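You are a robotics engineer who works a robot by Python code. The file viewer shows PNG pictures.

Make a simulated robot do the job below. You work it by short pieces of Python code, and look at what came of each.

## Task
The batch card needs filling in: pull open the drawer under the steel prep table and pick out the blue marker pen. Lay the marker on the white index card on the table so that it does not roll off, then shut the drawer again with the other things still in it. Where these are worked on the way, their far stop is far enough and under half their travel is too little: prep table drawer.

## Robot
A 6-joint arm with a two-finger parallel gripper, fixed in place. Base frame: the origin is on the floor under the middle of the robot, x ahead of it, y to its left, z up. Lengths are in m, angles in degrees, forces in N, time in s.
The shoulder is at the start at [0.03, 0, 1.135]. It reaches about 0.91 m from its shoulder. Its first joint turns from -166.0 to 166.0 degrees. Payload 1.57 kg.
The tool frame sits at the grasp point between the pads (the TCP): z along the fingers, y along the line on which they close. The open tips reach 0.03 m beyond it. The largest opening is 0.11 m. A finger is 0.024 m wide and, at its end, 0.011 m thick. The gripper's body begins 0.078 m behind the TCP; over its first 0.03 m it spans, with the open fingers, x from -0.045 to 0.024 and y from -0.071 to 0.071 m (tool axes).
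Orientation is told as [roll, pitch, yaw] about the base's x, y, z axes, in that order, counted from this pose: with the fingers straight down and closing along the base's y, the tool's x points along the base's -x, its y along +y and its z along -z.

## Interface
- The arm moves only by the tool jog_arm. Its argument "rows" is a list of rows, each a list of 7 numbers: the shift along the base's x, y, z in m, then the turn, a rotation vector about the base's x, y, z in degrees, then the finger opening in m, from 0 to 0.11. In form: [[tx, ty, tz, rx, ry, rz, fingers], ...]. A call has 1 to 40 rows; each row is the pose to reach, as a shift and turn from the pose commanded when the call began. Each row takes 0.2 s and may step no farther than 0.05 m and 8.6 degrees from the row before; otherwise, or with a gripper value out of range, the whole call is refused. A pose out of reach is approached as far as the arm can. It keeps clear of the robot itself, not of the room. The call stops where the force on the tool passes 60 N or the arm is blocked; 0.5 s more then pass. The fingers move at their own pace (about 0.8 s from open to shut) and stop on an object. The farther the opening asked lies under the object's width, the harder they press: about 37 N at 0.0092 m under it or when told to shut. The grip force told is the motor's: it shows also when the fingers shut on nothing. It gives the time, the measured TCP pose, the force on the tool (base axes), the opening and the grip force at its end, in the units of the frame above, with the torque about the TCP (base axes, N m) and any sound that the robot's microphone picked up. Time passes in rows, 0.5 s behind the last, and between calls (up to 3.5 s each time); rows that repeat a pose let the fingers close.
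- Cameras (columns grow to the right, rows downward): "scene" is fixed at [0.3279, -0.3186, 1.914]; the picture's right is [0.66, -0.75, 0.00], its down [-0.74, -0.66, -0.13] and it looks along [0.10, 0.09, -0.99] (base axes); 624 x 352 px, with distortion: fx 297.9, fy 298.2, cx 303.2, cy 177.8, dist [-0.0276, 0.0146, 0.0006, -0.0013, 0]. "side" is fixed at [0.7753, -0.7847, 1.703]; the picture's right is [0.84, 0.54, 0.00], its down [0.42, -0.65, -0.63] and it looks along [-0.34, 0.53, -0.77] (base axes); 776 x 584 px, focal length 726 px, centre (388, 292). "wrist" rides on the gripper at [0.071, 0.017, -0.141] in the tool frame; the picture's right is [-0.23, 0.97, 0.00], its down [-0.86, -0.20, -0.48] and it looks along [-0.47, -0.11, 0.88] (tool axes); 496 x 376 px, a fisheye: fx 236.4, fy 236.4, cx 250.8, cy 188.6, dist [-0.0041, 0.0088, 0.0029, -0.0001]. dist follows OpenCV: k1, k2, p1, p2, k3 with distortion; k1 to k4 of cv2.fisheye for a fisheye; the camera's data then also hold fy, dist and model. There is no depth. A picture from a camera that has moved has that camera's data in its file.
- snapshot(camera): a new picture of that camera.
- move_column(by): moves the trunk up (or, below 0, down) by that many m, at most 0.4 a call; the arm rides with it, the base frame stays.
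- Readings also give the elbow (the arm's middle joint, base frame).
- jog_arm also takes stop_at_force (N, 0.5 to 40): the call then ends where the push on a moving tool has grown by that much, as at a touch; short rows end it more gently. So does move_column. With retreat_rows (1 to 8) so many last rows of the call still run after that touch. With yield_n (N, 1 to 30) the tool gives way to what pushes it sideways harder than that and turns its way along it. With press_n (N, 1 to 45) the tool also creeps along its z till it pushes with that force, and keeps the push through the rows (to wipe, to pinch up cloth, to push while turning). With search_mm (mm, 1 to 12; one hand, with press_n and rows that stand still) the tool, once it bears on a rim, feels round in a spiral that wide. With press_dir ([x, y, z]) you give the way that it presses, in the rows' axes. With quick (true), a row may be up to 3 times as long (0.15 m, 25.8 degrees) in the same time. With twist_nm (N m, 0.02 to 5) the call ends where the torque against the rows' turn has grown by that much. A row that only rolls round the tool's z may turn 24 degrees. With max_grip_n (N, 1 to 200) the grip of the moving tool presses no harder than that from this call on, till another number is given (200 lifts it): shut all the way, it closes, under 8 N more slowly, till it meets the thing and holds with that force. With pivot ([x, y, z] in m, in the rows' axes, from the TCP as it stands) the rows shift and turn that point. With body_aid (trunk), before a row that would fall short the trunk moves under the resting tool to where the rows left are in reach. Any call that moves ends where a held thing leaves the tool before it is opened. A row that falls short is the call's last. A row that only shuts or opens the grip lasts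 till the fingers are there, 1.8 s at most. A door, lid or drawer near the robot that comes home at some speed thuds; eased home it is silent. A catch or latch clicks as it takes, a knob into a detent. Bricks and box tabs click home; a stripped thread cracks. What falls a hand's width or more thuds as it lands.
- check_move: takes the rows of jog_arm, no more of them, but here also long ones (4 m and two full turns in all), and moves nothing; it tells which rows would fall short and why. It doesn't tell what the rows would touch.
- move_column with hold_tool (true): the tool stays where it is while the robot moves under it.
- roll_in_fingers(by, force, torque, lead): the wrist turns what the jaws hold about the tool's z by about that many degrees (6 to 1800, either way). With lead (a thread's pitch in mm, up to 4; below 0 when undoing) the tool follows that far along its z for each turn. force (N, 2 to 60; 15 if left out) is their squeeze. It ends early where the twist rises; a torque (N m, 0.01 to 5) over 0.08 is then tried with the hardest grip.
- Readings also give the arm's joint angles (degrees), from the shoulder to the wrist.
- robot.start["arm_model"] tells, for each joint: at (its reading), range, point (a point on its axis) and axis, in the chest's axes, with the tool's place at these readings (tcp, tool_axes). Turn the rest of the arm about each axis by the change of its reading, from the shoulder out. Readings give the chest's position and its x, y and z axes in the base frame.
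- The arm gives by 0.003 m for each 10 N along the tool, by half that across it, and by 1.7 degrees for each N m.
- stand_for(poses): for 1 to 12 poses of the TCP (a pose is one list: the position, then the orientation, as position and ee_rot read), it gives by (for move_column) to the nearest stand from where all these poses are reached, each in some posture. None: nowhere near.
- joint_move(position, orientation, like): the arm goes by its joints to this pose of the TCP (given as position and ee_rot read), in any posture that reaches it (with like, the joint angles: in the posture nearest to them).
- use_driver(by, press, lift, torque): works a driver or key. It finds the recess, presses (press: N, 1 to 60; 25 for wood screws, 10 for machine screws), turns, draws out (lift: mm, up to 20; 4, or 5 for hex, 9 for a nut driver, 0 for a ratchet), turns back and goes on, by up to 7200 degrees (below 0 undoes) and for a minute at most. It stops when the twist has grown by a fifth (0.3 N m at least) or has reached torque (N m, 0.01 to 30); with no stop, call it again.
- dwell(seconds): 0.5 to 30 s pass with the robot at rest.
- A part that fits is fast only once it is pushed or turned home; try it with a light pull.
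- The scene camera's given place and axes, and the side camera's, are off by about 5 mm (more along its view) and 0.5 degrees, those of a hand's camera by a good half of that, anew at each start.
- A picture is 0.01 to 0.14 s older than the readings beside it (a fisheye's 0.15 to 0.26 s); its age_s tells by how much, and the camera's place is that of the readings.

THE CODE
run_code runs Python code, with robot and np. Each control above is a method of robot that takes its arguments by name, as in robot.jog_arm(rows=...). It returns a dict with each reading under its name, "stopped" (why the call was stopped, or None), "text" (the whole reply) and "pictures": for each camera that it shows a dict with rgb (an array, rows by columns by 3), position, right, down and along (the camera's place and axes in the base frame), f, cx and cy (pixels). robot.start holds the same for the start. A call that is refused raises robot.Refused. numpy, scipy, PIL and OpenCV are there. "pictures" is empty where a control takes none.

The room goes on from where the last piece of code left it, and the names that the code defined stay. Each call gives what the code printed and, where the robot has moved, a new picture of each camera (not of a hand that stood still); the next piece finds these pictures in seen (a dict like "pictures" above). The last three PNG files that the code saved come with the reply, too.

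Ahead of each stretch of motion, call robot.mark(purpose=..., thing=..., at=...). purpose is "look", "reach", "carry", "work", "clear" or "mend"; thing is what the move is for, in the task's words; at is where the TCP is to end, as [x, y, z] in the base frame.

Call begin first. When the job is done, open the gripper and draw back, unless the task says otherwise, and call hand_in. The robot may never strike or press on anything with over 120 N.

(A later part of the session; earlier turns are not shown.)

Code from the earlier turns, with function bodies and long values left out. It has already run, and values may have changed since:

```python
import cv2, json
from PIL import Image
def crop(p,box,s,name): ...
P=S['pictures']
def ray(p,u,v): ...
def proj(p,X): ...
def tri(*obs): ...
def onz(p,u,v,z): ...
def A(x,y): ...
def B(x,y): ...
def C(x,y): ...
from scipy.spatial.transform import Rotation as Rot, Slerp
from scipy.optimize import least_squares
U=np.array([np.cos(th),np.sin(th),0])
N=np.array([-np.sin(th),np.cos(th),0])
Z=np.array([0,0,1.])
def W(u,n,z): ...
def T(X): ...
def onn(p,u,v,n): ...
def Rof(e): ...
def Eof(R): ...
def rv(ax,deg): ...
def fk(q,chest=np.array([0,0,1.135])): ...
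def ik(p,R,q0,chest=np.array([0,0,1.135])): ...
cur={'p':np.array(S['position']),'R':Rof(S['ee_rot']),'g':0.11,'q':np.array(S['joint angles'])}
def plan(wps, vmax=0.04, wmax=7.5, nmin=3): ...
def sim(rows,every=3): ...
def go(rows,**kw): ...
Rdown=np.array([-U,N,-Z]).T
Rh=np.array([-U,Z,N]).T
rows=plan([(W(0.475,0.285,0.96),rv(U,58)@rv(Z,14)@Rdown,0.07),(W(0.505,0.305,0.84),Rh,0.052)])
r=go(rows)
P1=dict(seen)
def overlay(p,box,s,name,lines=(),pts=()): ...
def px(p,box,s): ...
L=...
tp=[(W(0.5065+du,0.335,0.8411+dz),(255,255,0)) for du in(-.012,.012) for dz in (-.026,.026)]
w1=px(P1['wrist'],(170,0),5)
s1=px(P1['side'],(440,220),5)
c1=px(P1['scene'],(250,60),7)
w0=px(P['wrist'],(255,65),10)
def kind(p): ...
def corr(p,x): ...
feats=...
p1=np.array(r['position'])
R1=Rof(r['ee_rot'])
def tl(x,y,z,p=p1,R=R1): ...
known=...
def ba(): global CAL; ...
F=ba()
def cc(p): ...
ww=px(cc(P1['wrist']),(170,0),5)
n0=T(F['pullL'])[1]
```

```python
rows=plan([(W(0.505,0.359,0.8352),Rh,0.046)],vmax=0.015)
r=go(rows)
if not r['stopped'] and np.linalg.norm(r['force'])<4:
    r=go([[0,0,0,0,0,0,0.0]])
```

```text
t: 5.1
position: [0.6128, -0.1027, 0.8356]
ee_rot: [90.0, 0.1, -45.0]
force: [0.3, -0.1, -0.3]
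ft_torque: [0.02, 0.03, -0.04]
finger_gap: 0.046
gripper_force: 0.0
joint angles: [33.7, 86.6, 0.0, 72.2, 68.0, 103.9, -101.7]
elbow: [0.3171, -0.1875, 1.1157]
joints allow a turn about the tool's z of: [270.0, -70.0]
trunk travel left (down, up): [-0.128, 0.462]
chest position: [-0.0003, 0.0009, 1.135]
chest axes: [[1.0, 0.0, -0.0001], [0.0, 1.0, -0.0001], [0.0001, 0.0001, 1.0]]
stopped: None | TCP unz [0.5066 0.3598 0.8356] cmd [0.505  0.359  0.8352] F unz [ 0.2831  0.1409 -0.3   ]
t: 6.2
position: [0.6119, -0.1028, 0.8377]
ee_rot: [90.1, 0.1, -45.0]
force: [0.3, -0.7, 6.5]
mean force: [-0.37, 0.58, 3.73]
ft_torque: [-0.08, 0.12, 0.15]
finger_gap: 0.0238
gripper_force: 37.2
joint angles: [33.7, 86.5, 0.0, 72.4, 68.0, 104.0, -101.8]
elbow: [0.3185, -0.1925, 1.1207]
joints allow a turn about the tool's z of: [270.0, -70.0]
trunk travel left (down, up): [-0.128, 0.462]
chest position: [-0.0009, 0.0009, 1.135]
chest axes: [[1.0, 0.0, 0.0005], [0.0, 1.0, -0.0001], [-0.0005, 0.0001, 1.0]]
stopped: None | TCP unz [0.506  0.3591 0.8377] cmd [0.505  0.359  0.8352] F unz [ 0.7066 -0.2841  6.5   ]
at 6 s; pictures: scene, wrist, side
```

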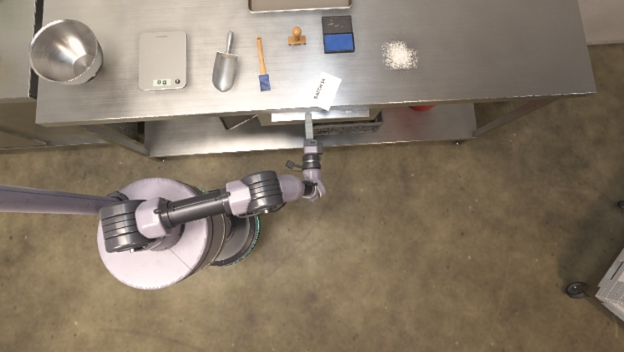

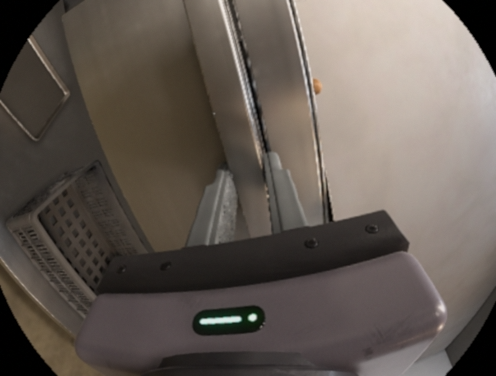

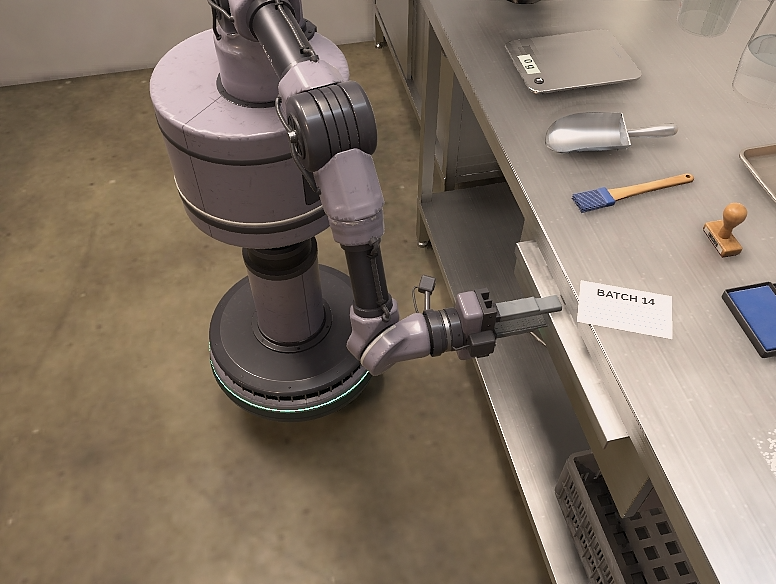

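```python
robot.mark(purpose='work',thing='prep table drawer',at=W(0.505,0.159,0.838).tolist())
rows=plan([(W(0.505,0.345,0.838),Rh,0.0),(W(0.505,0.159,0.838),Rh,0.0)],vmax=0.015)
r=go(rows)
```

```text
t: 9.8
position: [0.4704, -0.2432, 0.8382]
ee_rot: [90.1, 0.0, -44.7]
force: [3.3, 4.0, -0.6]
ft_torque: [-0.12, 0.16, -0.23]
finger_gap: 0.0238
gripper_force: 37.1
joint angles: [57.1, 86.6, 0.0, 71.7, 39.8, 116.2, -107.6]
elbow: [0.2172, -0.2881, 1.1172]
joints allow a turn about the tool's z of: [280.0, -60.0]
trunk travel left (down, up): [-0.128, 0.462]
chest position: [-0.0002, 0.0011, 1.135]
chest axes: [[1.0, 0.0, -0.0002], [0.0, 1.0, -0.0003], [0.0002, 0.0003, 1.0]]
stopped: None | TCP unz [0.5049 0.1598 0.8382] cmd [0.505 0.159 0.838] F unz [-0.486   5.1627 -0.6   ]
at 10 s; pictures: scene, wrist, side
```

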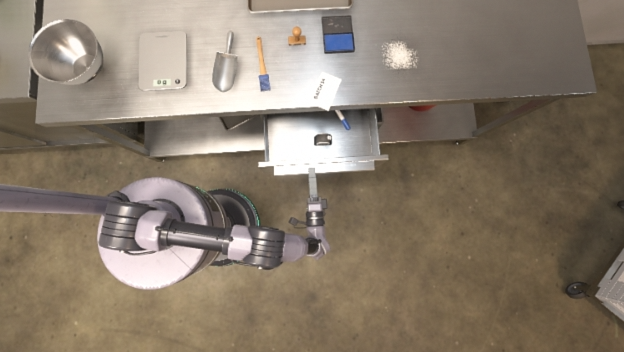

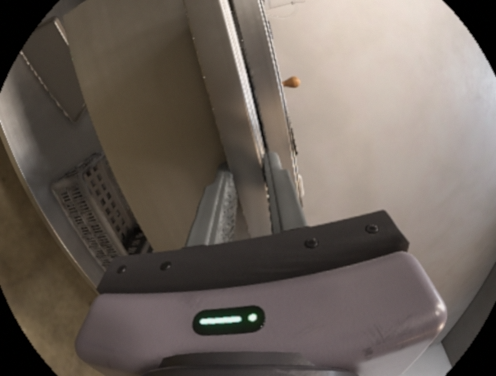

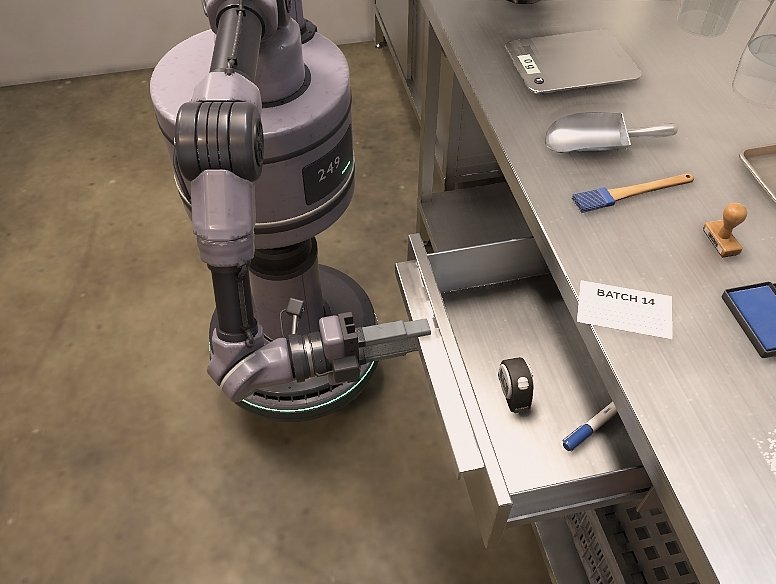

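```python
P2=dict(seen)
robot.mark(purpose='work',thing='prep table drawer',at=W(0.505,0.019,0.838).tolist())
rows=np.array([np.r_[-N*0.14*k/14,0,0,0,0] for k in range(1,15)])
print(robot.check_move(rows=rows.tolist())['text'])
r=go(rows,stop_at_force=12)
```

```text
every row is in reach
t: 15.8
position: [0.3728, -0.3414, 0.8371]
ee_rot: [90.2, 0.0, -44.8]
force: [2.5, 3.4, 3.7]
ft_torque: [-0.1, 0.4, -0.21]
finger_gap: 0.0238
gripper_force: 37.1
joint angles: [71.6, 92.3, 0.0, 55.3, 19.0, 131.4, -108.3]
elbow: [0.1385, -0.3233, 1.0853]
joints allow a turn about the tool's z of: [280.0, -60.0]
trunk travel left (down, up): [-0.128, 0.462]
chest position: [-0.0004, 0.0012, 1.135]
chest axes: [[1.0, 0.0, 0.0], [0.0, 1.0, -0.0004], [0.0, 0.0004, 1.0]]
stopped: None | TCP unz [0.5051 0.0213 0.8371] cmd [0.505 0.019 0.838] F unz [-0.6291  4.173   3.7   ]
at 16 s; pictures: scene, wrist, side
```

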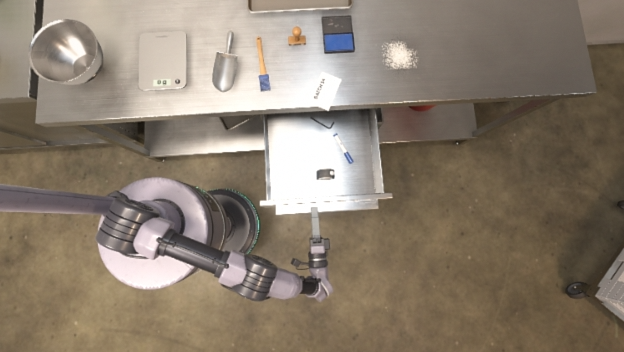

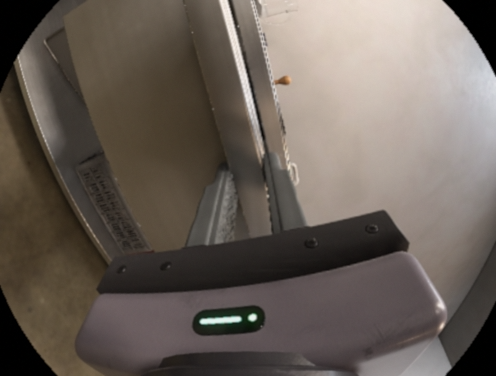

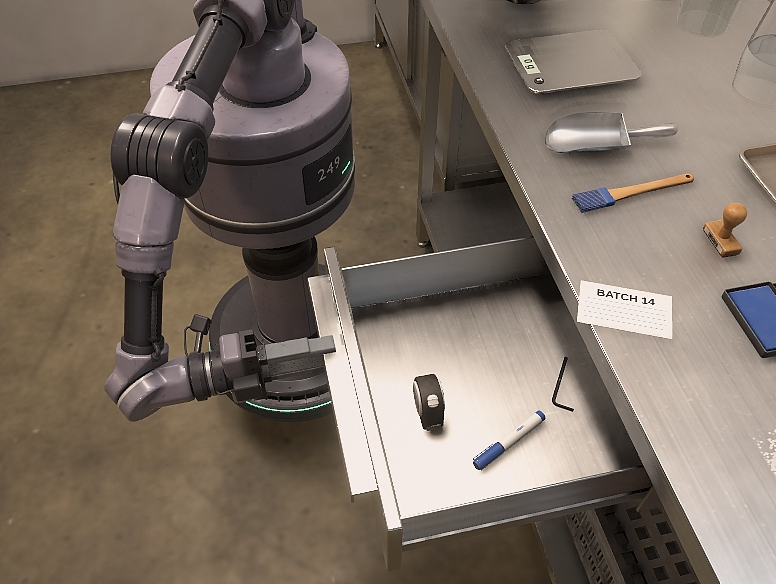

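```python
P3={k:cc(v) for k,v in seen.items()}
overlay(P3['side'],(400,340,600,490),6,'a.png')
overlay(P3['scene'],(295,100,395,200),10,'b.png')
print('table back',T(onz(cc(P['wrist']),470,243,0.9)),T(onz(cc(P['wrist']),440,278,0.9)))
```

```text
table back [0.3292 1.1007 0.9   ] [0.4865 1.1335 0.9   ]
at 16 s; pictures: a.png, b.png
```

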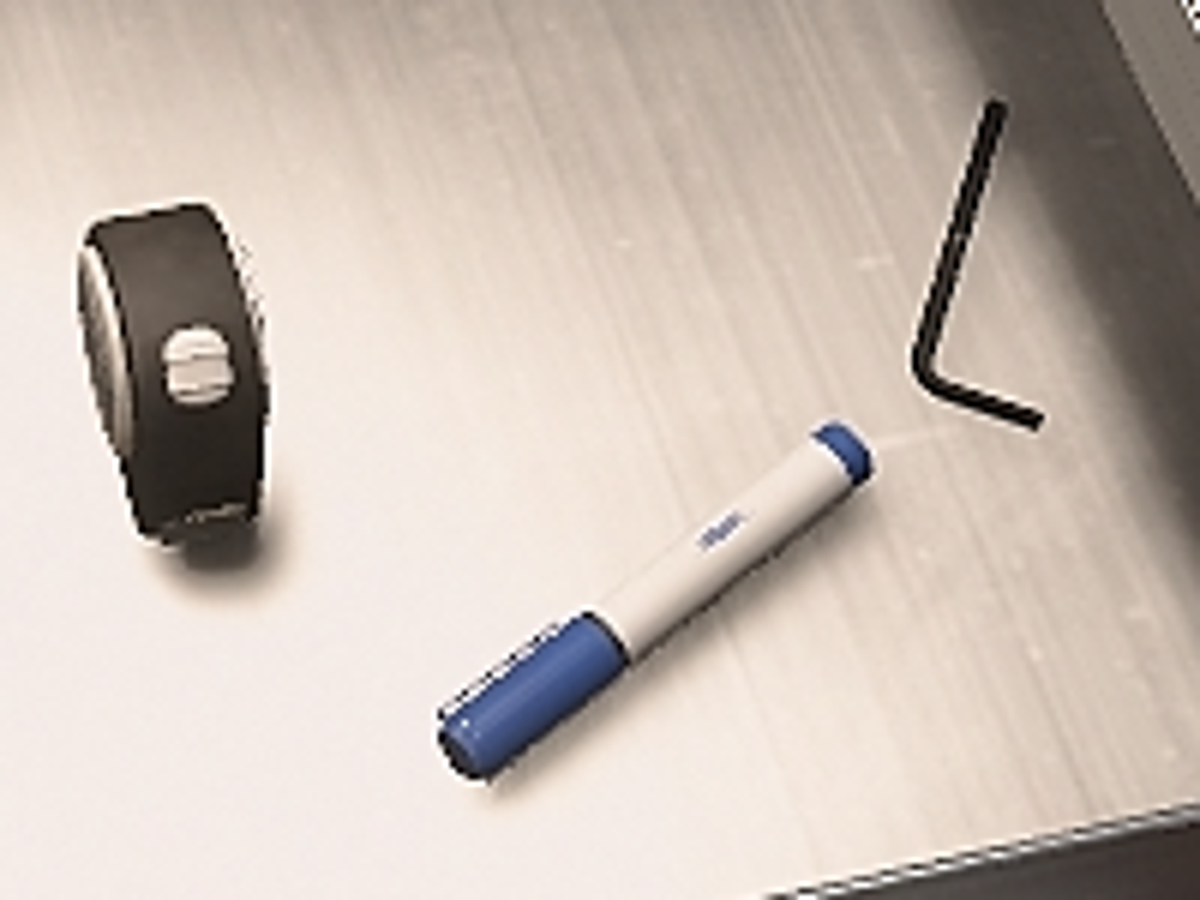

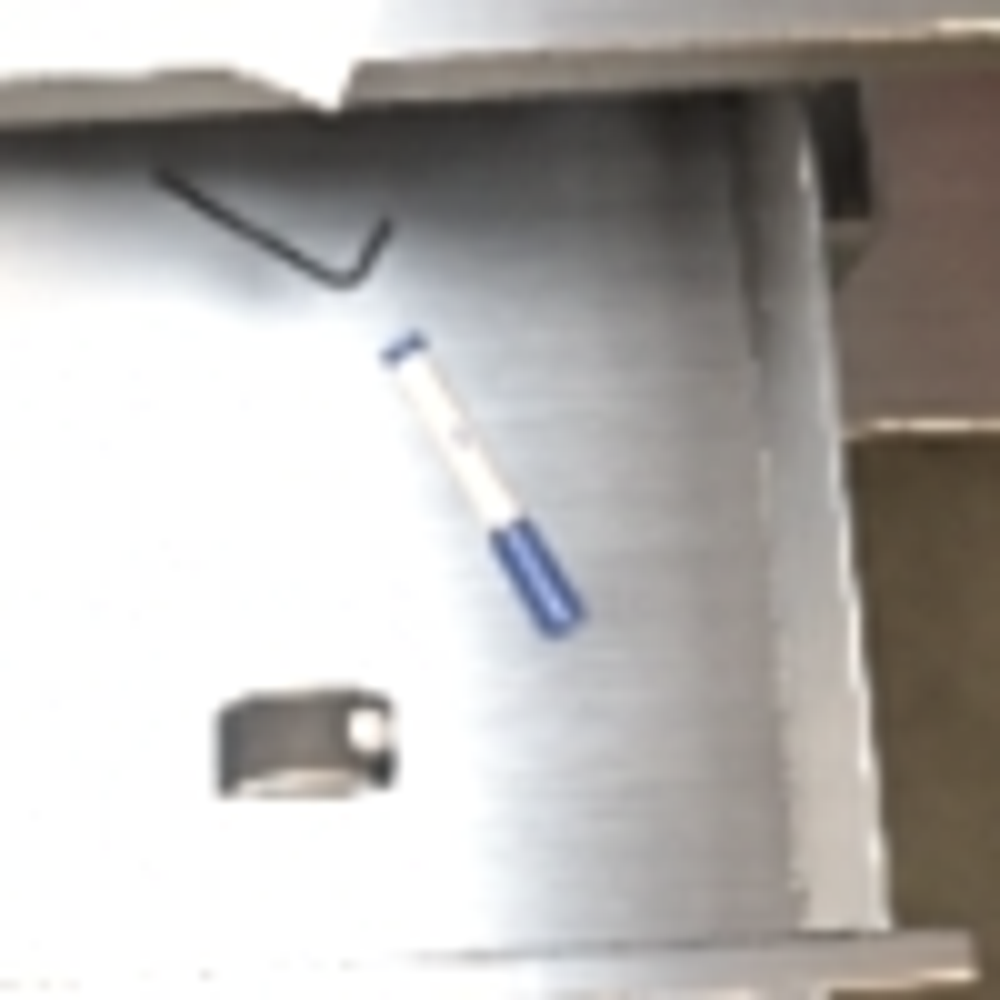

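```python
s3=px(P3['side'],(400,340),6);c3=px(P3['scene'],(295,100),10)
m={}
for k,a,b in [('cap',(461,752),(568,630)),('joint',(607,637),(508,525)),('tail',(853,447),(399,340)),('key1',(996,103),(155,175)),('key2',(1042,423),(390,218)),('keyc',(923,372),(345,283)),('tapebtn',(198,365),(367,728))]:
    X,e=tri(s3(*a),c3(*b));m[k]=X;print(k,T(X),e)
d=m['tail']-m['cap'];print('len',np.linalg.norm(d),'dir in table',np.degrees(np.arctan2(d@N,d@U)),'mid',T((m['tail']+m['cap'])/2))
cd=(F['cTR']+F['cBR']-F['cTL']-F['cBL'])/2;cm=(F['cTR']+F['cBR']+F['cTL']+F['cBL'])/4
print('card',T(cm),np.linalg.norm(cd),np.degrees(np.arctan2(cd@N,cd@U)))
print('front top',T(tri((P3['side'],400,529),c3(970,935))[0]))
```

```text
cap [0.6731 0.2214 0.7271] [0.0002, 0.0002]
joint [0.6523 0.2653 0.7287] [0.0002, 0.0002]
tail [0.6144 0.3443 0.7273] [0.0008, 0.0008]
key1 [0.5202 0.4212 0.7229] [0.0009, 0.0009]
key2 [0.6155 0.3972 0.7214] [0.0014, 0.0014]
keyc [0.5949 0.3713 0.7223] [0.0005, 0.0005]
tapebtn [0.5837 0.1777 0.7787] [0.0012, 0.0012]
len 0.13621795035897438 dir in table 115.52062770025583 mid [0.6438 0.2829 0.7272]
card [0.5695 0.4529 0.9031] 0.12762511078847294 63.217186577891056
front top [0.7859 0.08   0.845 ]
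at 16 s; pictures: none, as the robot has not moved
```

```python
def Rd(ang): # fingers down, tool x at this angle in the table frame
    return rv(Z,ang-180)@Rdown
def sl(Ra,Rb,t):return Slerp([0,1],Rot.from_matrix([Ra,Rb]))(t).as_matrix()
Rpick=Rd(295.5)
print(np.degrees(Rot.from_matrix(Rpick@Rh.T).magnitude()))
g0=cur['g'];cur['g']=0.046
wp=[(W(0.505,-0.018,0.839),Rh,0.046),(W(0.515,-0.012,0.905),sl(Rh,Rpick,0.08),0.046),(W(0.57,0.12,0.95),sl(Rh,Rpick,0.5),0.046),(W(0.637,0.268,0.89),sl(Rh,Rpick,0.94),0.046),(W(0.644,0.283,0.815),Rpick,0.046)]
rows=plan(wp);cur['g']=g0
sim(rows,2);print(robot.check_move(rows=rows.tolist())['text'])
def hand_pts(p,R,g):
    q=[[x,y*(g/2+.012),.03] for x in(-.012,.012) for y in(-1,1)]+[[x,y,z] for x in(-.045,.024) for y in(-.071,.071) for z in(-.078,-.11)]+[[.095,.017,-.141],[.071,.017,-.115]]
    return np.array([T(p+R@np.array(a)) for a in q])
for i,rw in enumerate(rows):
    H=hand_pts(cur['p']+rw[:3],Rot.from_rotvec(rw[3:6],degrees=True).as_matrix()@cur['R'],rw[6])
    print(i,'tips n',H[:4,1].min(),H[:4,1].max(),'z',H[:4,2].min(),'| body nmax',H[4:,1].max(),'zmin',H[4:,2].min())
```

```text
135.66414619496132
0 [0.505  0.0013 0.8381] [  73.   94.    0.   51.   16.  134. -108.] 0.0 wrist [ 0.505  -0.2417  0.8382] 0.046
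2 [ 0.5098 -0.0155  0.8781] [  74.   89.    0.   51.   10.  139. -111.] 0.0 wrist [ 0.5238 -0.2579  0.8876] 0.046
4 [ 0.5231 -0.0013  0.9186] [  70.   84.    0.   47.    2.  142. -117.] 0.0 wrist [ 0.5717 -0.2362  0.9574] 0.046
6 [0.5364 0.0289 0.9349] [  65.   81.    0.   42.   -3.  142. -121.] 0.0 wrist [ 0.6126 -0.1904  1.0068] 0.046
8 [0.5505 0.0681 0.9451] [  58.   79.    0.   37.   -6.  138. -122.] 0.0 wrist [ 0.6463 -0.1274  1.0531] 0.046
10 [0.5651 0.108  0.9497] [  52.   79.    0.   31.  -10.  135. -124.] 0.0 wrist [ 0.67   -0.0576  1.0933] 0.046
12 [0.5808 0.1446 0.9484] [  46.   83.    0.   16.  -18.  138. -127.] 0.0 wrist [0.6837 0.0133 1.1251] 0.046
14 [0.5989 0.185  0.9401] [  39.   83.    0.   13.  -21.  129. -126.] 0.477 wrist [0.6805 0.091  1.1476] 0.046
16 [0.6169 0.2243 0.9249] [  32.   82.    0.   13.  -23.  117. -125.] 0.832 wrist [0.6682 0.1655 1.1539] 0.046
18 [0.6317 0.2565 0.9031] [  27.   83.    0.   13.  -25.  107. -123.] 0.973 wrist [0.652  0.2258 1.1429] 0.046
20 [0.641  0.2766 0.8597] [  23.   87.    0.   13.  -27.   96. -121.] 0.928 wrist [0.6373 0.2647 1.1027] 0.046
22 [0.644 0.283 0.815] [  22.   91.    0.   13.  -26.   89. -119.] 1.063 wrist [0.6286 0.2766 1.0586] 0.046
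would fall short: row 15, 16, 17, 18, 19, 20, 21, 22, 23 (row 15: the arm is stretched; short by 0.024 m and 8.0 degrees; no clear posture reaches the last pose from here; it does with the tool turned by [-10.0, -28.0, 0.0] degrees about the base axes; with body_aid the robot looks for a place from which the rows are in reach)
0 tips n 0.0313 0.0313 z 0.8031 | body nmax -0.0767 zmin 0.7671
1 tips n 0.012 0.012 z 0.8041 | body nmax -0.096 zmin 0.7681
2 tips n 0.0125 0.0164 z 0.8413 | body nmax -0.0881 zmin 0.8089
3 tips n 0.0146 0.0237 z 0.8691 | body nmax -0.075 zmin 0.8427
4 tips n 0.021 0.0344 z 0.8776 | body nmax -0.0584 zmin 0.8577
5 tips n 0.0317 0.0489 z 0.8848 | body nmax -0.0371 zmin 0.8722
6 tips n 0.0457 0.0662 z 0.8907 | body nmax -0.0123 zmin 0.8864
7 tips n 0.062 0.0852 z 0.8954 | body nmax 0.0147 zmin 0.9001
8 tips n 0.0797 0.1049 z 0.8989 | body nmax 0.0427 zmin 0.9132
9 tips n 0.0977 0.1241 z 0.9014 | body nmax 0.0705 zmin 0.9256
10 tips n 0.1151 0.1418 z 0.9029 | body nmax 0.0968 zmin 0.937
11 tips n 0.1311 0.1574 z 0.9034 | body nmax 0.1208 zmin 0.9473
12 tips n 0.1483 0.1733 z 0.9026 | body nmax 0.1451 zmin 0.9566
13 tips n 0.167 0.1898 z 0.9004 | body nmax 0.17 zmin 0.9645
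14 tips n 0.1841 0.2088 z 0.8969 | body nmax 0.1994 zmin 0.9705
15 tips n 0.1994 0.2291 z 0.892 | body nmax 0.2313 zmin 0.9743
16 tips n 0.2138 0.2485 z 0.8856 | body nmax 0.2614 zmin 0.9755
17 tips n 0.2269 0.2662 z 0.8777 | body nmax 0.2886 zmin 0.9737
18 tips n 0.238 0.2814 z 0.8682 | body nmax 0.3118 zmin 0.9689
19 tips n 0.2465 0.2933 z 0.8568 | body nmax 0.3301 zmin 0.9609
20 tips n 0.2526 0.3022 z 0.8282 | body nmax 0.3437 zmin 0.9347
21 tips n 0.2558 0.3069 z 0.7994 | body nmax 0.351 zmin 0.907
22 tips n 0.2571 0.3089 z 0.785 | body nmax 0.3542 zmin 0.893
at 16 s; pictures: scene, wrist, side
```

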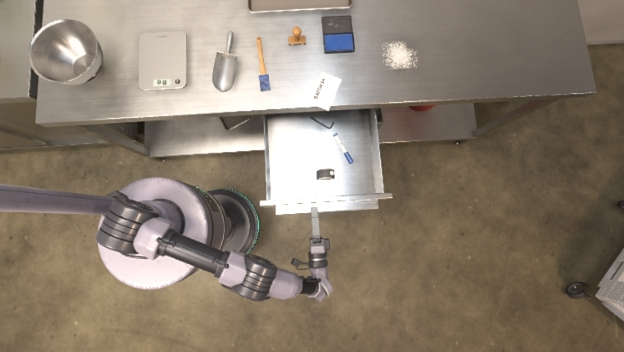

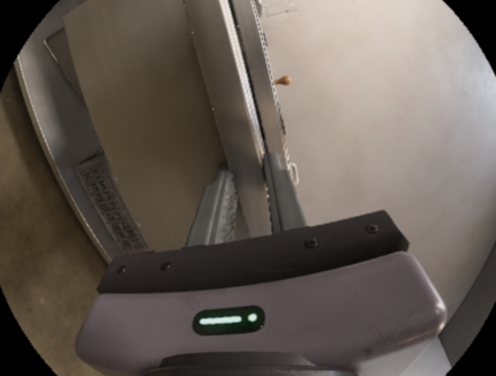

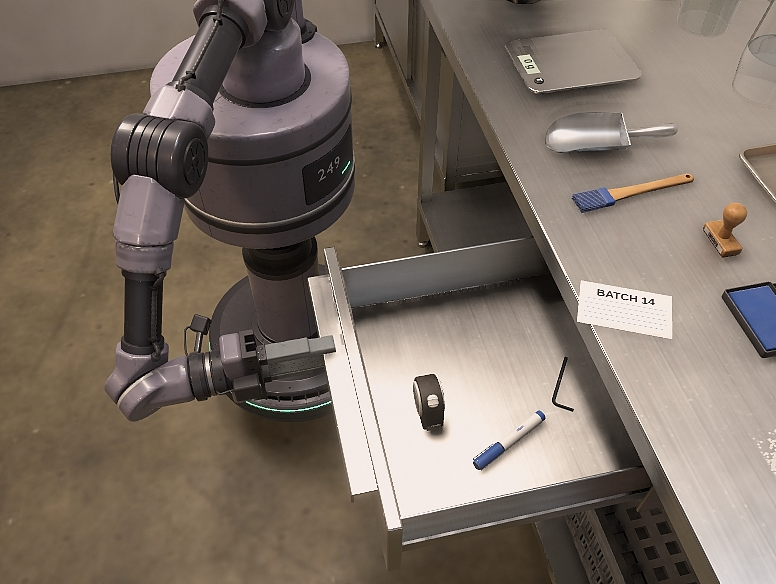

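```python
def dirv(a):return np.cos(np.radians(a))*U+np.sin(np.radians(a))*N
def Rgrip(a,t,phi): # a: marker direction cap->tail; t: lean about the marker; phi: lean toward the tail
    return rv(dirv(a),-t)@rv(dirv(a-90),phi)@Rd(a+180)
mc=W(0.6438,0.2829,0.728)
for t,phi in [(7,9),(8,9),(9,9),(10,9)]:
    Rp=Rgrip(115.5,t,phi);Rc=Rgrip(64,t,phi)
    pp=mc-Rp[:,2]*0.025;pc=W(0.571,0.457,0.91)-Rc[:,2]*0.025
    print(t,phi,T(Rp[:,2]),[(q.round(0),round(e,3)) for q,e in (ik(pp,Rp,[22,70,0,45,-26,89,-119]),ik(pc,Rc,[5,60,0,45,-26,89,-80]),ik(pc+Z*.05,Rc,[5,60,0,45,-26,89,-80]))])
    print(robot.stand_for(poses=[np.r_[pp,Eof(Rp)].tolist(),np.r_[pc,Eof(Rc)].tolist(),np.r_[pc+Z*.05,Eof(Rc)].tolist()])['text'])
Rp=Rgrip(115.5,9,9);pp=mc-Rp[:,2]*0.025
g0=cur['g'];cur['g']=0.046
wp=[(W(0.505,-0.018,0.839),Rh,0.046),(W(0.512,-0.012,0.905),rv(U,82)@Rd(188),0.046),(W(0.56,0.11,0.935),rv(N,-5)@rv(U,50)@Rd(238),0.044),(W(0.615,0.24,0.875),rv(N,-11)@rv(U,17)@Rd(288),0.04),(pp-Rp[:,2]*0.055,Rp,0.038)]
rows=plan(wp);cur['g']=g0
sim(rows,2);print(robot.check_move(rows=rows.tolist()+[np.r_[pp-cur['p'],rows[-1,3:]].tolist()])['text'])
for i,rw in enumerate(rows):
    H=hand_pts(cur['p']+rw[:3],Rot.from_rotvec(rw[3:6],degrees=True).as_matrix()@cur['R'],rw[6])
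    print(i,'tips n',H[:4,1].min(),H[:4,1].max(),'z',H[:4,2].min(),'| body nmax',H[4:,1].max(),'zmin',H[4:,2].min(),'cam',H[-2])
```

```text
7 9 [ 0.0413  0.193  -0.9803] [(array([  26.,   93.,    0.,   21.,   -9.,   72., -122.]), np.float64(0.0)), (array([  6.,  70.,   0.,  35., -24.,  75., -45.]), np.float64(0.0)), (array([  6.,  68.,   0.,  31., -27.,  84., -49.]), np.float64(0.0))]
by: None
8 9 [ 0.0567  0.2004 -0.9781] [(array([  26.,   89.,    0.,   28.,   -6.,   66., -121.]), np.float64(0.0)), (array([  5.,  69.,   0.,  37., -24.,  74., -44.]), np.float64(0.0)), (array([  5.,  67.,   0.,  33., -27.,  82., -47.]), np.float64(0.0))]
by: None
9 9 [ 0.0721  0.2077 -0.9755] [(array([  26.,   87.,    0.,   33.,   -4.,   62., -121.]), np.float64(0.0)), (array([  5.,  68.,   0.,  39., -25.,  72., -43.]), np.float64(0.0)), (array([  5.,  66.,   0.,  35., -28.,  80., -46.]), np.float64(0.0))]
by: None
10 9 [ 0.0875  0.215  -0.9727] [(array([  26.,   85.,    0.,   37.,   -2.,   58., -121.]), np.float64(0.0)), (array([  4.,  68.,   0.,  40., -26.,  71., -41.]), np.float64(0.0)), (array([  4.,  65.,   0.,  36., -28.,  79., -45.]), np.float64(0.0))]
by: None
0 [0.505  0.0011 0.8381] [  73.   94.    0.   51.   16.  134. -108.] 0.0 wrist [ 0.505  -0.2419  0.8382] 0.046
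2 [ 0.5084 -0.0153  0.8803] [  75.   85.    0.   59.   16.  131. -109.] 0.0 wrist [ 0.5089 -0.2577  0.8975] 0.046
4 [ 0.5182 -0.0023  0.9142] [  72.   73.    0.   69.   21.  117. -111.] 0.0 wrist [ 0.5176 -0.2383  0.9722] 0.046
6 [0.5287 0.0226 0.9246] [  69.   66.    0.   75.   26.  105. -115.] 0.0 wrist [ 0.527  -0.2032  1.0145] 0.046
8 [0.5401 0.0547 0.9312] [  64.   61.    0.   80.   30.   94. -121.] 0.0 wrist [ 0.5357 -0.1582  1.0483] 0.045
10 [0.5518 0.0886 0.9344] [  59.   57.    0.   83.   34.   83. -127.] 0.0 wrist [ 0.5427 -0.1092  1.0754] 0.044
12 [0.5637 0.1192 0.9347] [  54.   53.    0.   85.   37.   73. -131.] 0.0 wrist [ 0.5478 -0.0609  1.097 ] 0.044
14 [0.5749 0.1496 0.9292] [  48.   51.    0.   86.   37.   61. -134.] 0.0 wrist [ 0.5501 -0.0052  1.1148] 0.043
16 [0.5864 0.1807 0.9172] [  41.   50.    0.   86.   35.   49. -134.] 0.0 wrist [0.55   0.0562 1.1227] 0.042
18 [0.5993 0.2112 0.899 ] [  35.   52.    0.   83.   27.   41. -130.] 0.0 wrist [0.5535 0.1162 1.1179] 0.041
20 [0.615  0.2401 0.8749] [  30.   58.    0.   74.   13.   41. -123.] 0.0 wrist [0.5707 0.1691 1.1031] 0.04
22 [0.6339 0.262  0.8197] [  27.   72.    0.   53.    0.   55. -121.] 0.0 wrist [0.6106 0.2079 1.0554] 0.038
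23 [0.638  0.2663 0.806 ] [  27.   77.    0.   45.   -3.   60. -122.] 0.0 wrist [0.6205 0.2158 1.0431] 0.038
every row is in reach
0 tips n 0.0311 0.0311 z 0.8031 | body nmax -0.0769 zmin 0.7671 cam [ 0.41   -0.1399  0.8551]
1 tips n 0.012 0.012 z 0.8042 | body nmax -0.096 zmin 0.7682 cam [ 0.41   -0.159   0.8562]
2 tips n 0.0121 0.0171 z 0.8425 | body nmax -0.0878 zmin 0.8135 cam [ 0.4127 -0.1554  0.9005]
3 tips n 0.0133 0.0253 z 0.8664 | body nmax -0.0745 zmin 0.8472 cam [ 0.4168 -0.1491  0.9316]
4 tips n 0.018 0.0356 z 0.8712 | body nmax -0.059 zmin 0.8602 cam [ 0.4217 -0.1408  0.9402]
5 tips n 0.0261 0.0488 z 0.8756 | body nmax -0.0402 zmin 0.8726 cam [ 0.4279 -0.1303  0.9462]
6 tips n 0.0369 0.0639 z 0.8797 | body nmax -0.019 zmin 0.8846 cam [ 0.4354 -0.1183  0.9504]
7 tips n 0.0499 0.0804 z 0.8835 | body nmax 0.0035 zmin 0.8964 cam [ 0.4443 -0.105   0.9533]
8 tips n 0.0643 0.0976 z 0.887 | body nmax 0.0266 zmin 0.9081 cam [ 0.4543 -0.0911  0.9556]
9 tips n 0.0796 0.1146 z 0.8902 | body nmax 0.0495 zmin 0.9195 cam [ 0.4652 -0.0768  0.9579]
10 tips n 0.095 0.131 z 0.8931 | body nmax 0.0715 zmin 0.9306 cam [ 0.4767 -0.0626  0.9605]
11 tips n 0.1097 0.146 z 0.8955 | body nmax 0.0919 zmin 0.9411 cam [ 0.4881 -0.0489  0.9637]
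12 tips n 0.1235 0.1595 z 0.8972 | body nmax 0.1108 zmin 0.951 cam [ 0.4996 -0.0357  0.9675]
13 tips n 0.1376 0.1725 z 0.8976 | body nmax 0.13 zmin 0.9607 cam [ 0.5118 -0.0218  0.972 ]
14 tips n 0.1524 0.1851 z 0.8967 | body nmax 0.1489 zmin 0.9694 cam [ 0.5245 -0.0066  0.9767]
15 tips n 0.1678 0.197 z 0.8911 | body nmax 0.1669 zmin 0.9695 cam [0.5373 0.0101 0.9813]
16 tips n 0.1837 0.2083 z 0.881 | body nmax 0.1836 zmin 0.961 cam [0.5503 0.0281 0.9851]
17 tips n 0.1978 0.2213 z 0.8705 | body nmax 0.2035 zmin 0.952 cam [0.5633 0.0473 0.9876]
18 tips n 0.2078 0.238 z 0.8594 | body nmax 0.2307 zmin 0.9427 cam [0.5768 0.0673 0.9883]
19 tips n 0.2181 0.254 z 0.8478 | body nmax 0.2561 zmin 0.9333 cam [0.5913 0.0875 0.9867]
20 tips n 0.2284 0.2692 z 0.8356 | body nmax 0.2792 zmin 0.9239 cam [0.6076 0.1074 0.9824]
21 tips n 0.2387 0.2832 z 0.809 | body nmax 0.3001 zmin 0.9014 cam [0.6291 0.1267 0.9615]
22 tips n 0.2454 0.292 z 0.783 | body nmax 0.3133 zmin 0.8786 cam [0.6463 0.1395 0.9381]
23 tips n 0.2488 0.2963 z 0.7701 | body nmax 0.3199 zmin 0.8673 cam [0.6552 0.1461 0.9263]
at 16 s; pictures: scene, wrist, side
```

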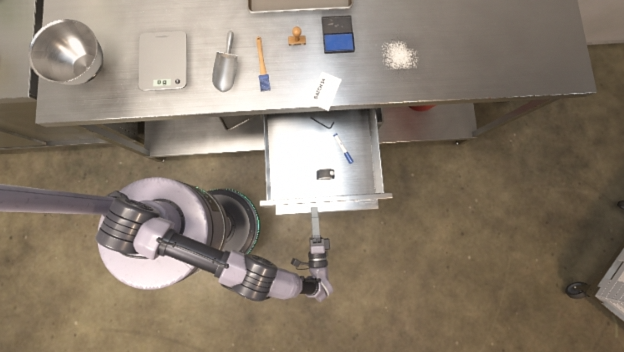

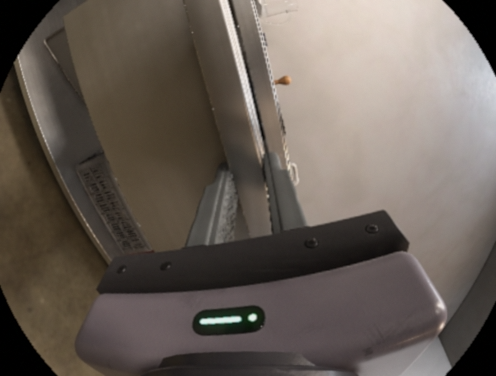

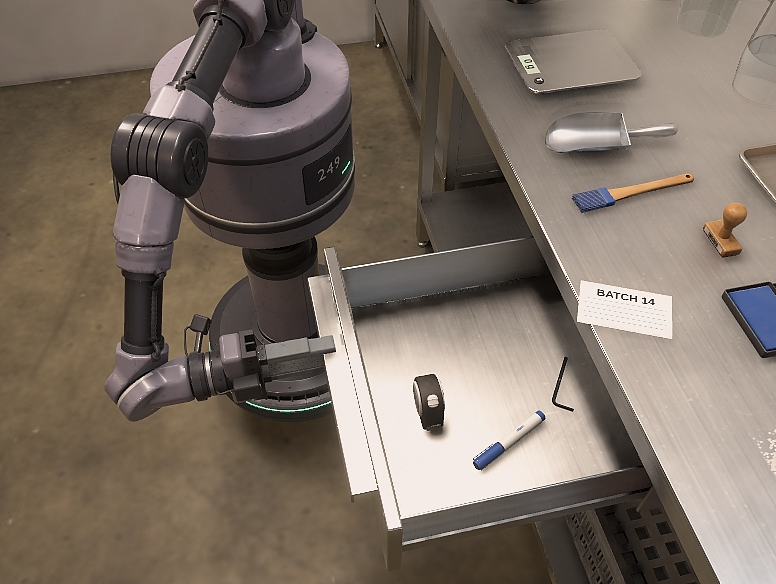

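```python
def row(p,R,g):return np.r_[p-cur['p'],Rot.from_matrix(R@cur['R'].T).as_rotvec(degrees=True),g].tolist()
for t,phi in [(8,9),(9,9),(9,12),(10,10)]:
    Rp=Rgrip(115.5,t,phi);Rc=Rgrip(64,t,phi)
    pp=mc-Rp[:,2]*0.025;pc=W(0.571,0.457,0.91)-Rc[:,2]*0.025
    ex=[row(pp-Z*0.004,Rp,.03),row(W(0.61,0.28,0.9),Rp,0),row(W(0.58,0.36,0.98),sl(Rp,Rc,.6),0),row(pc+Z*.04,Rc,0),row(pc-Z*.005,Rc,0)]
    print(t,phi,len(rows),robot.check_move(rows=rows.tolist()+ex)['text'])
    print([robot.stand_for(poses=[np.r_[p,Eof(R)].tolist()])['text'] for p,R in((pp,Rp),(pc,Rc))])
```

```text
8 9 24 every row is in reach
['by: None', 'by: None']
9 9 24 every row is in reach
['by: None', 'by: None']
9 12 24 every row is in reach
['by: None', 'by: None']
10 10 24 every row is in reach
['by: None', 'by: None']
at 16 s; pictures: scene, wrist, side
```

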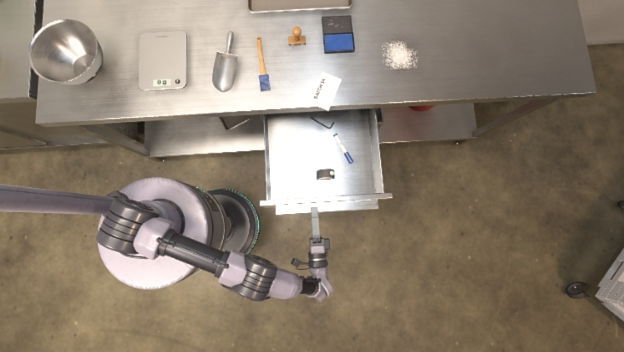

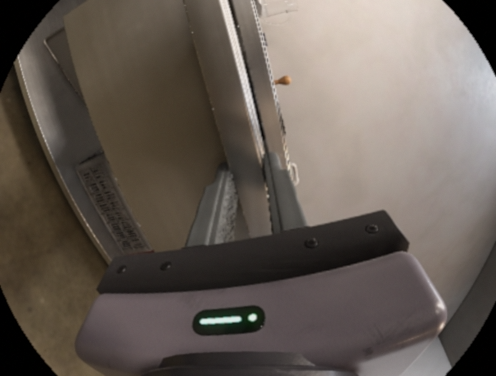

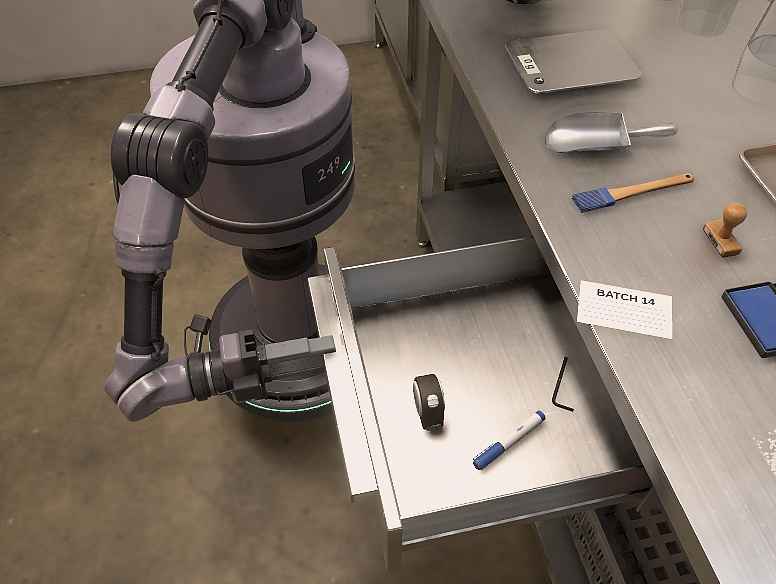

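```python
Rp=Rgrip(115.5,9,9);pp=mc-Rp[:,2]*0.025
robot.mark(purpose='clear',thing='prep table drawer pull',at=W(0.505,-0.018,0.838).tolist())
r=go([[0,0,0,0,0,0,0.046]]+[np.r_[-N*s,0,0,0,0.046] for s in (0.01,0.026,0.037)])
assert not r['stopped'] and r['finger_gap']>0.04
robot.mark(purpose='reach',thing='blue marker pen',at=pp.tolist())
wp=[(W(0.512,-0.012,0.908),rv(U,82)@Rd(188),0.046),(W(0.56,0.11,0.935),rv(N,-5)@rv(U,50)@Rd(238),0.044),(W(0.615,0.24,0.875),rv(N,-11)@rv(U,17)@Rd(288),0.038),(pp-Rp[:,2]*0.05,Rp,0.036)]
rows=plan(wp)
r=go(rows)
```

```text
t: 17.9
position: [0.3452, -0.3681, 0.8398]
ee_rot: [90.1, 0.0, -44.8]
force: [0.1, 0.2, 0.2]
ft_torque: [-0.03, -0.03, 0.01]
finger_gap: 0.0461
gripper_force: 0.1
joint angles: [75.1, 95.1, 0.0, 47.4, 12.7, 138.1, -109.0]
elbow: [0.1175, -0.3259, 1.0666]
joints allow a turn about the tool's z of: [280.0, -60.0]
trunk travel left (down, up): [-0.128, 0.462]
chest position: [-0.0004, 0.0008, 1.135]
chest axes: [[1.0, 0.0, 0.0], [0.0, 1.0, 0.0], [0.0, 0.0, 1.0]]
stopped: None | TCP unz [ 0.5044 -0.0171  0.8398] cmd [ 0.505 -0.018  0.838] F unz [-0.0703  0.2123  0.2   ]
t: 23.3
position: [0.6396, -0.2607, 0.8001]
ee_rot: [-9.0, -9.0, 72.3]
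force: [-0.4, -0.7, -0.3]
ft_torque: [-0.03, 0.0, -0.01]
finger_gap: 0.0366
gripper_force: 0.0
joint angles: [26.8, 77.1, 0.0, 45.1, -2.8, 59.4, -121.9]
elbow: [0.3385, -0.1547, 1.1767]
joints allow a turn about the tool's z of: [290.0, -50.0]
trunk travel left (down, up): [-0.128, 0.462]
chest position: [-0.0003, 0.0008, 1.135]
chest axes: [[1.0, 0.0, 0.0], [0.0, 1.0, 0.0], [0.0, 0.0, 1.0]]
stopped: None | TCP unz [0.6371 0.2668 0.8001] cmd [0.6384 0.2673 0.8012] F unz [ 0.2108 -0.7782 -0.3   ]
at 23 s; pictures: scene, wrist, side
```

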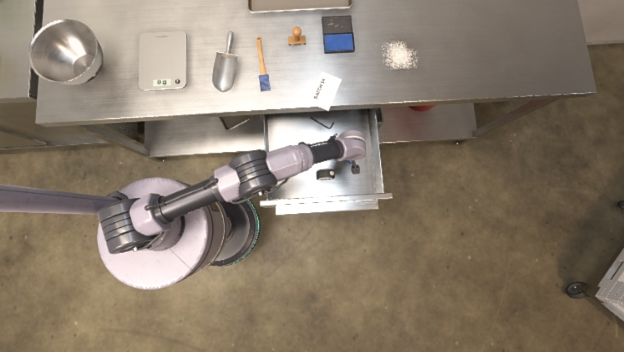

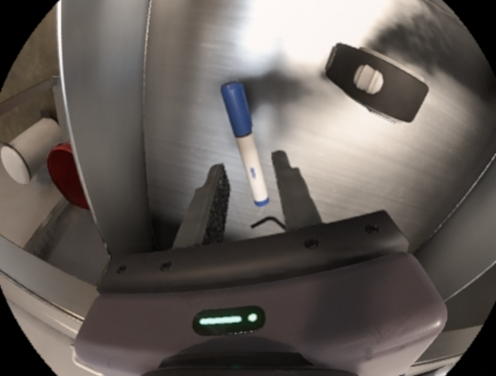

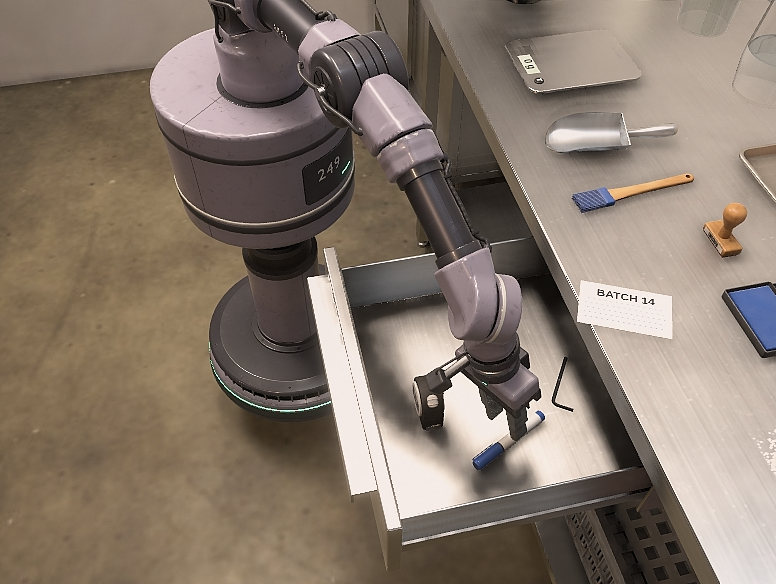

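```python
P4r=dict(seen);P4={k:cc(v) for k,v in seen.items()};r4=r
p4=np.array(r['position']);R4=Rof(r['ee_rot'])
tp=[(tl(x,y,.029,p4,R4),(255,255,0)) for x in(-.011,.011) for y in(-.0183,.0183)]+[(m[k],(255,0,0)) for k in m]
overlay(P4['wrist'],(190,70,320,240),7,'a.png',pts=tp)
overlay(P4['side'],(450,350,590,480),8,'b.png',pts=tp)
```

```text
at 23 s; pictures: a.png, b.png
```

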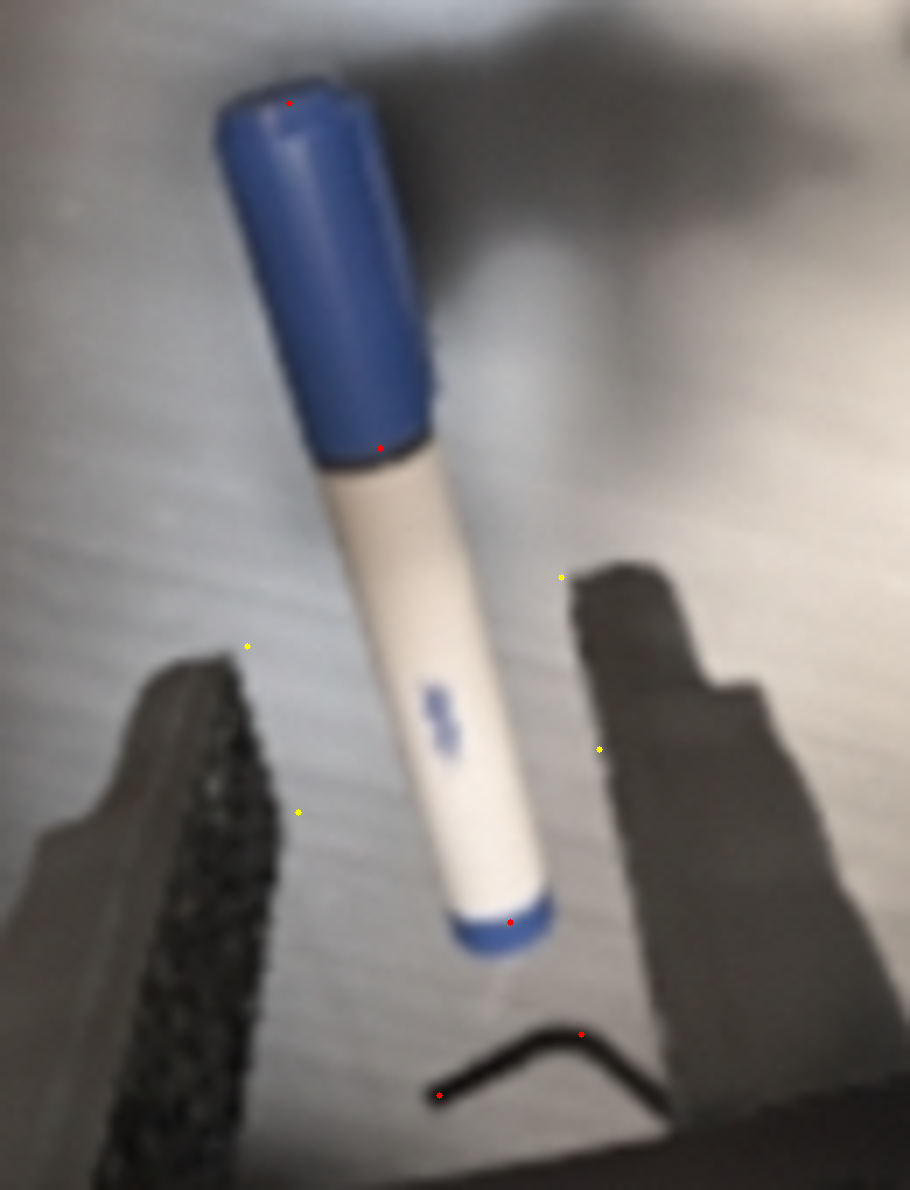

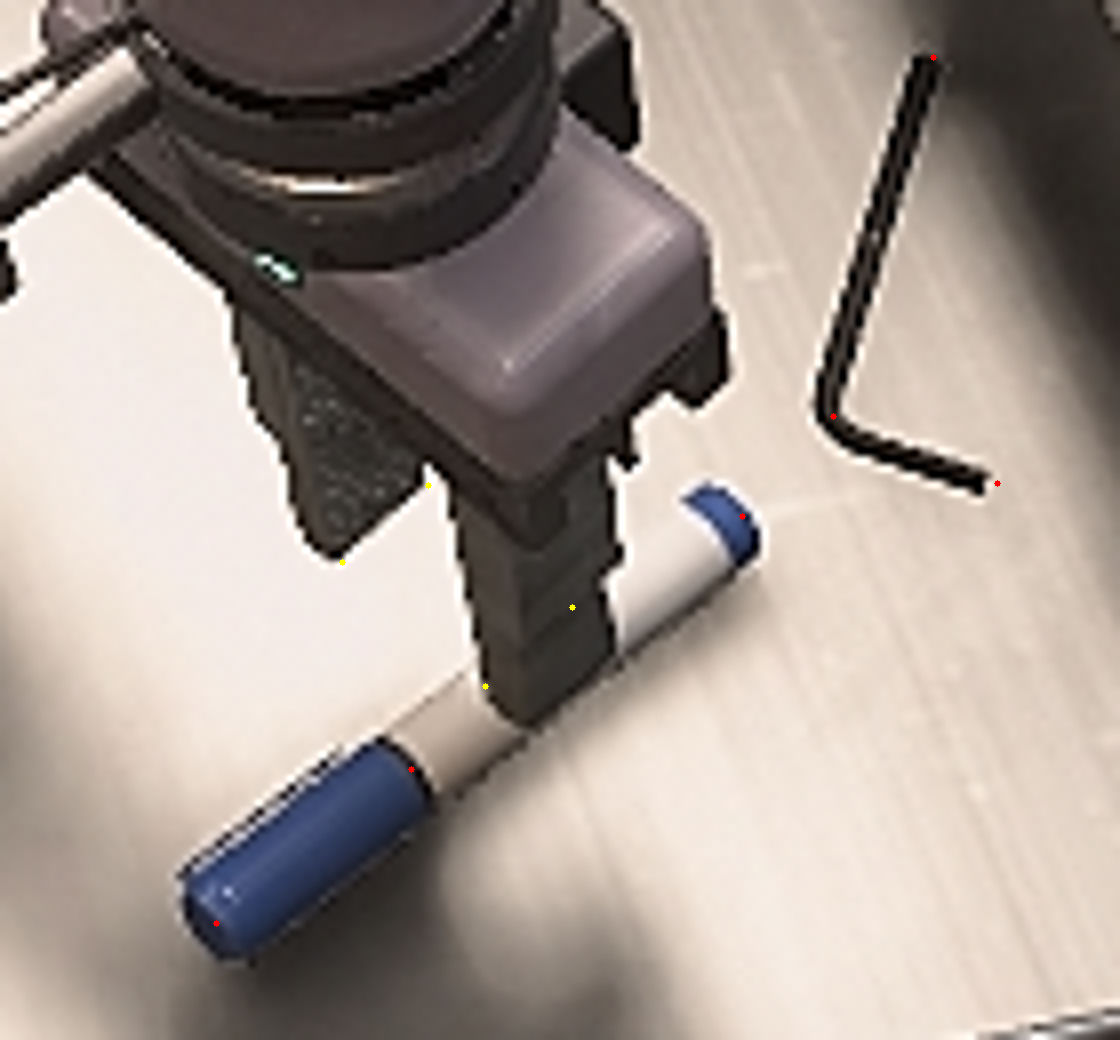

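```python
w4=px(P4['wrist'],(190,70),7);s4=px(P4['side'],(450,350),8)
m2={}
for k,a,b in [('cap',(285,108),(208,922)),('joint',(376,440),(404,772)),('tail',(503,935),(733,517)),('key2',(428,1100),(988,487)),('keyc',(565,1036),(832,423))]:
    X,e=tri(w4(*a),s4(*b));m2[k]=X;print(k,T(X),e,'in tool',(R4.T@(X-p4)).round(4))
mc2=(m2['cap']+m2['tail'])/2;print(T(mc2))
mcc=(mc+2*mc2)/3;pp=mcc-Rp[:,2]*0.026
assert np.linalg.norm(mc2-mc)<0.005
d=pp-cur['p']
rows=[np.r_[d*s,0,0,0,0.03] for s in (0.1,0.2,0.3,0.4,0.5,0.6,0.7,0.78,0.84,0.89,0.92,0.95,0.975,1.0)]
r=go(rows,stop_at_force=3)
```

```text
cap [0.6733 0.2206 0.729 ] [0.001, 0.001] in tool [ 0.0681 -0.0014  0.0622]
joint [0.653  0.2637 0.7297] [0.0, 0.0] in tool [ 0.0209 -0.002   0.0691]
tail [0.6165 0.3412 0.7333] [0.001, 0.001] in tool [-0.0642 -0.0033  0.0793]
key2 [0.618  0.3935 0.7262] [0.0004, 0.0004] in tool [-0.1083 -0.026   0.0973]
keyc [0.5983 0.3692 0.7258] [0.0, 0.0] in tool [-0.0958  0.002   0.0912]
[0.6449 0.2809 0.7312]
t: 26.4
position: [0.6493, -0.2582, 0.7563]
ee_rot: [-9.0, -8.9, 72.3]
force: [-0.8, -0.5, 0.5]
ft_torque: [-0.03, -0.01, 0.03]
finger_gap: 0.0296
gripper_force: 0.0
joint angles: [26.3, 86.3, 0.0, 33.7, -4.0, 61.9, -121.4]
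elbow: [0.34, -0.152, 1.1172]
joints allow a turn about the tool's z of: [290.0, -50.0]
trunk travel left (down, up): [-0.128, 0.462]
chest position: [-0.0005, 0.0008, 1.135]
chest axes: [[1.0, 0.0, 0.0001], [0.0, 1.0, 0.0], [-0.0001, 0.0, 1.0]]
stopped: None | TCP unz [0.6422 0.2754 0.7563] cmd [0.6427 0.2762 0.7555] F unz [-0.2137 -0.9189  0.5   ]
at 26 s; pictures: scene, wrist, side
```

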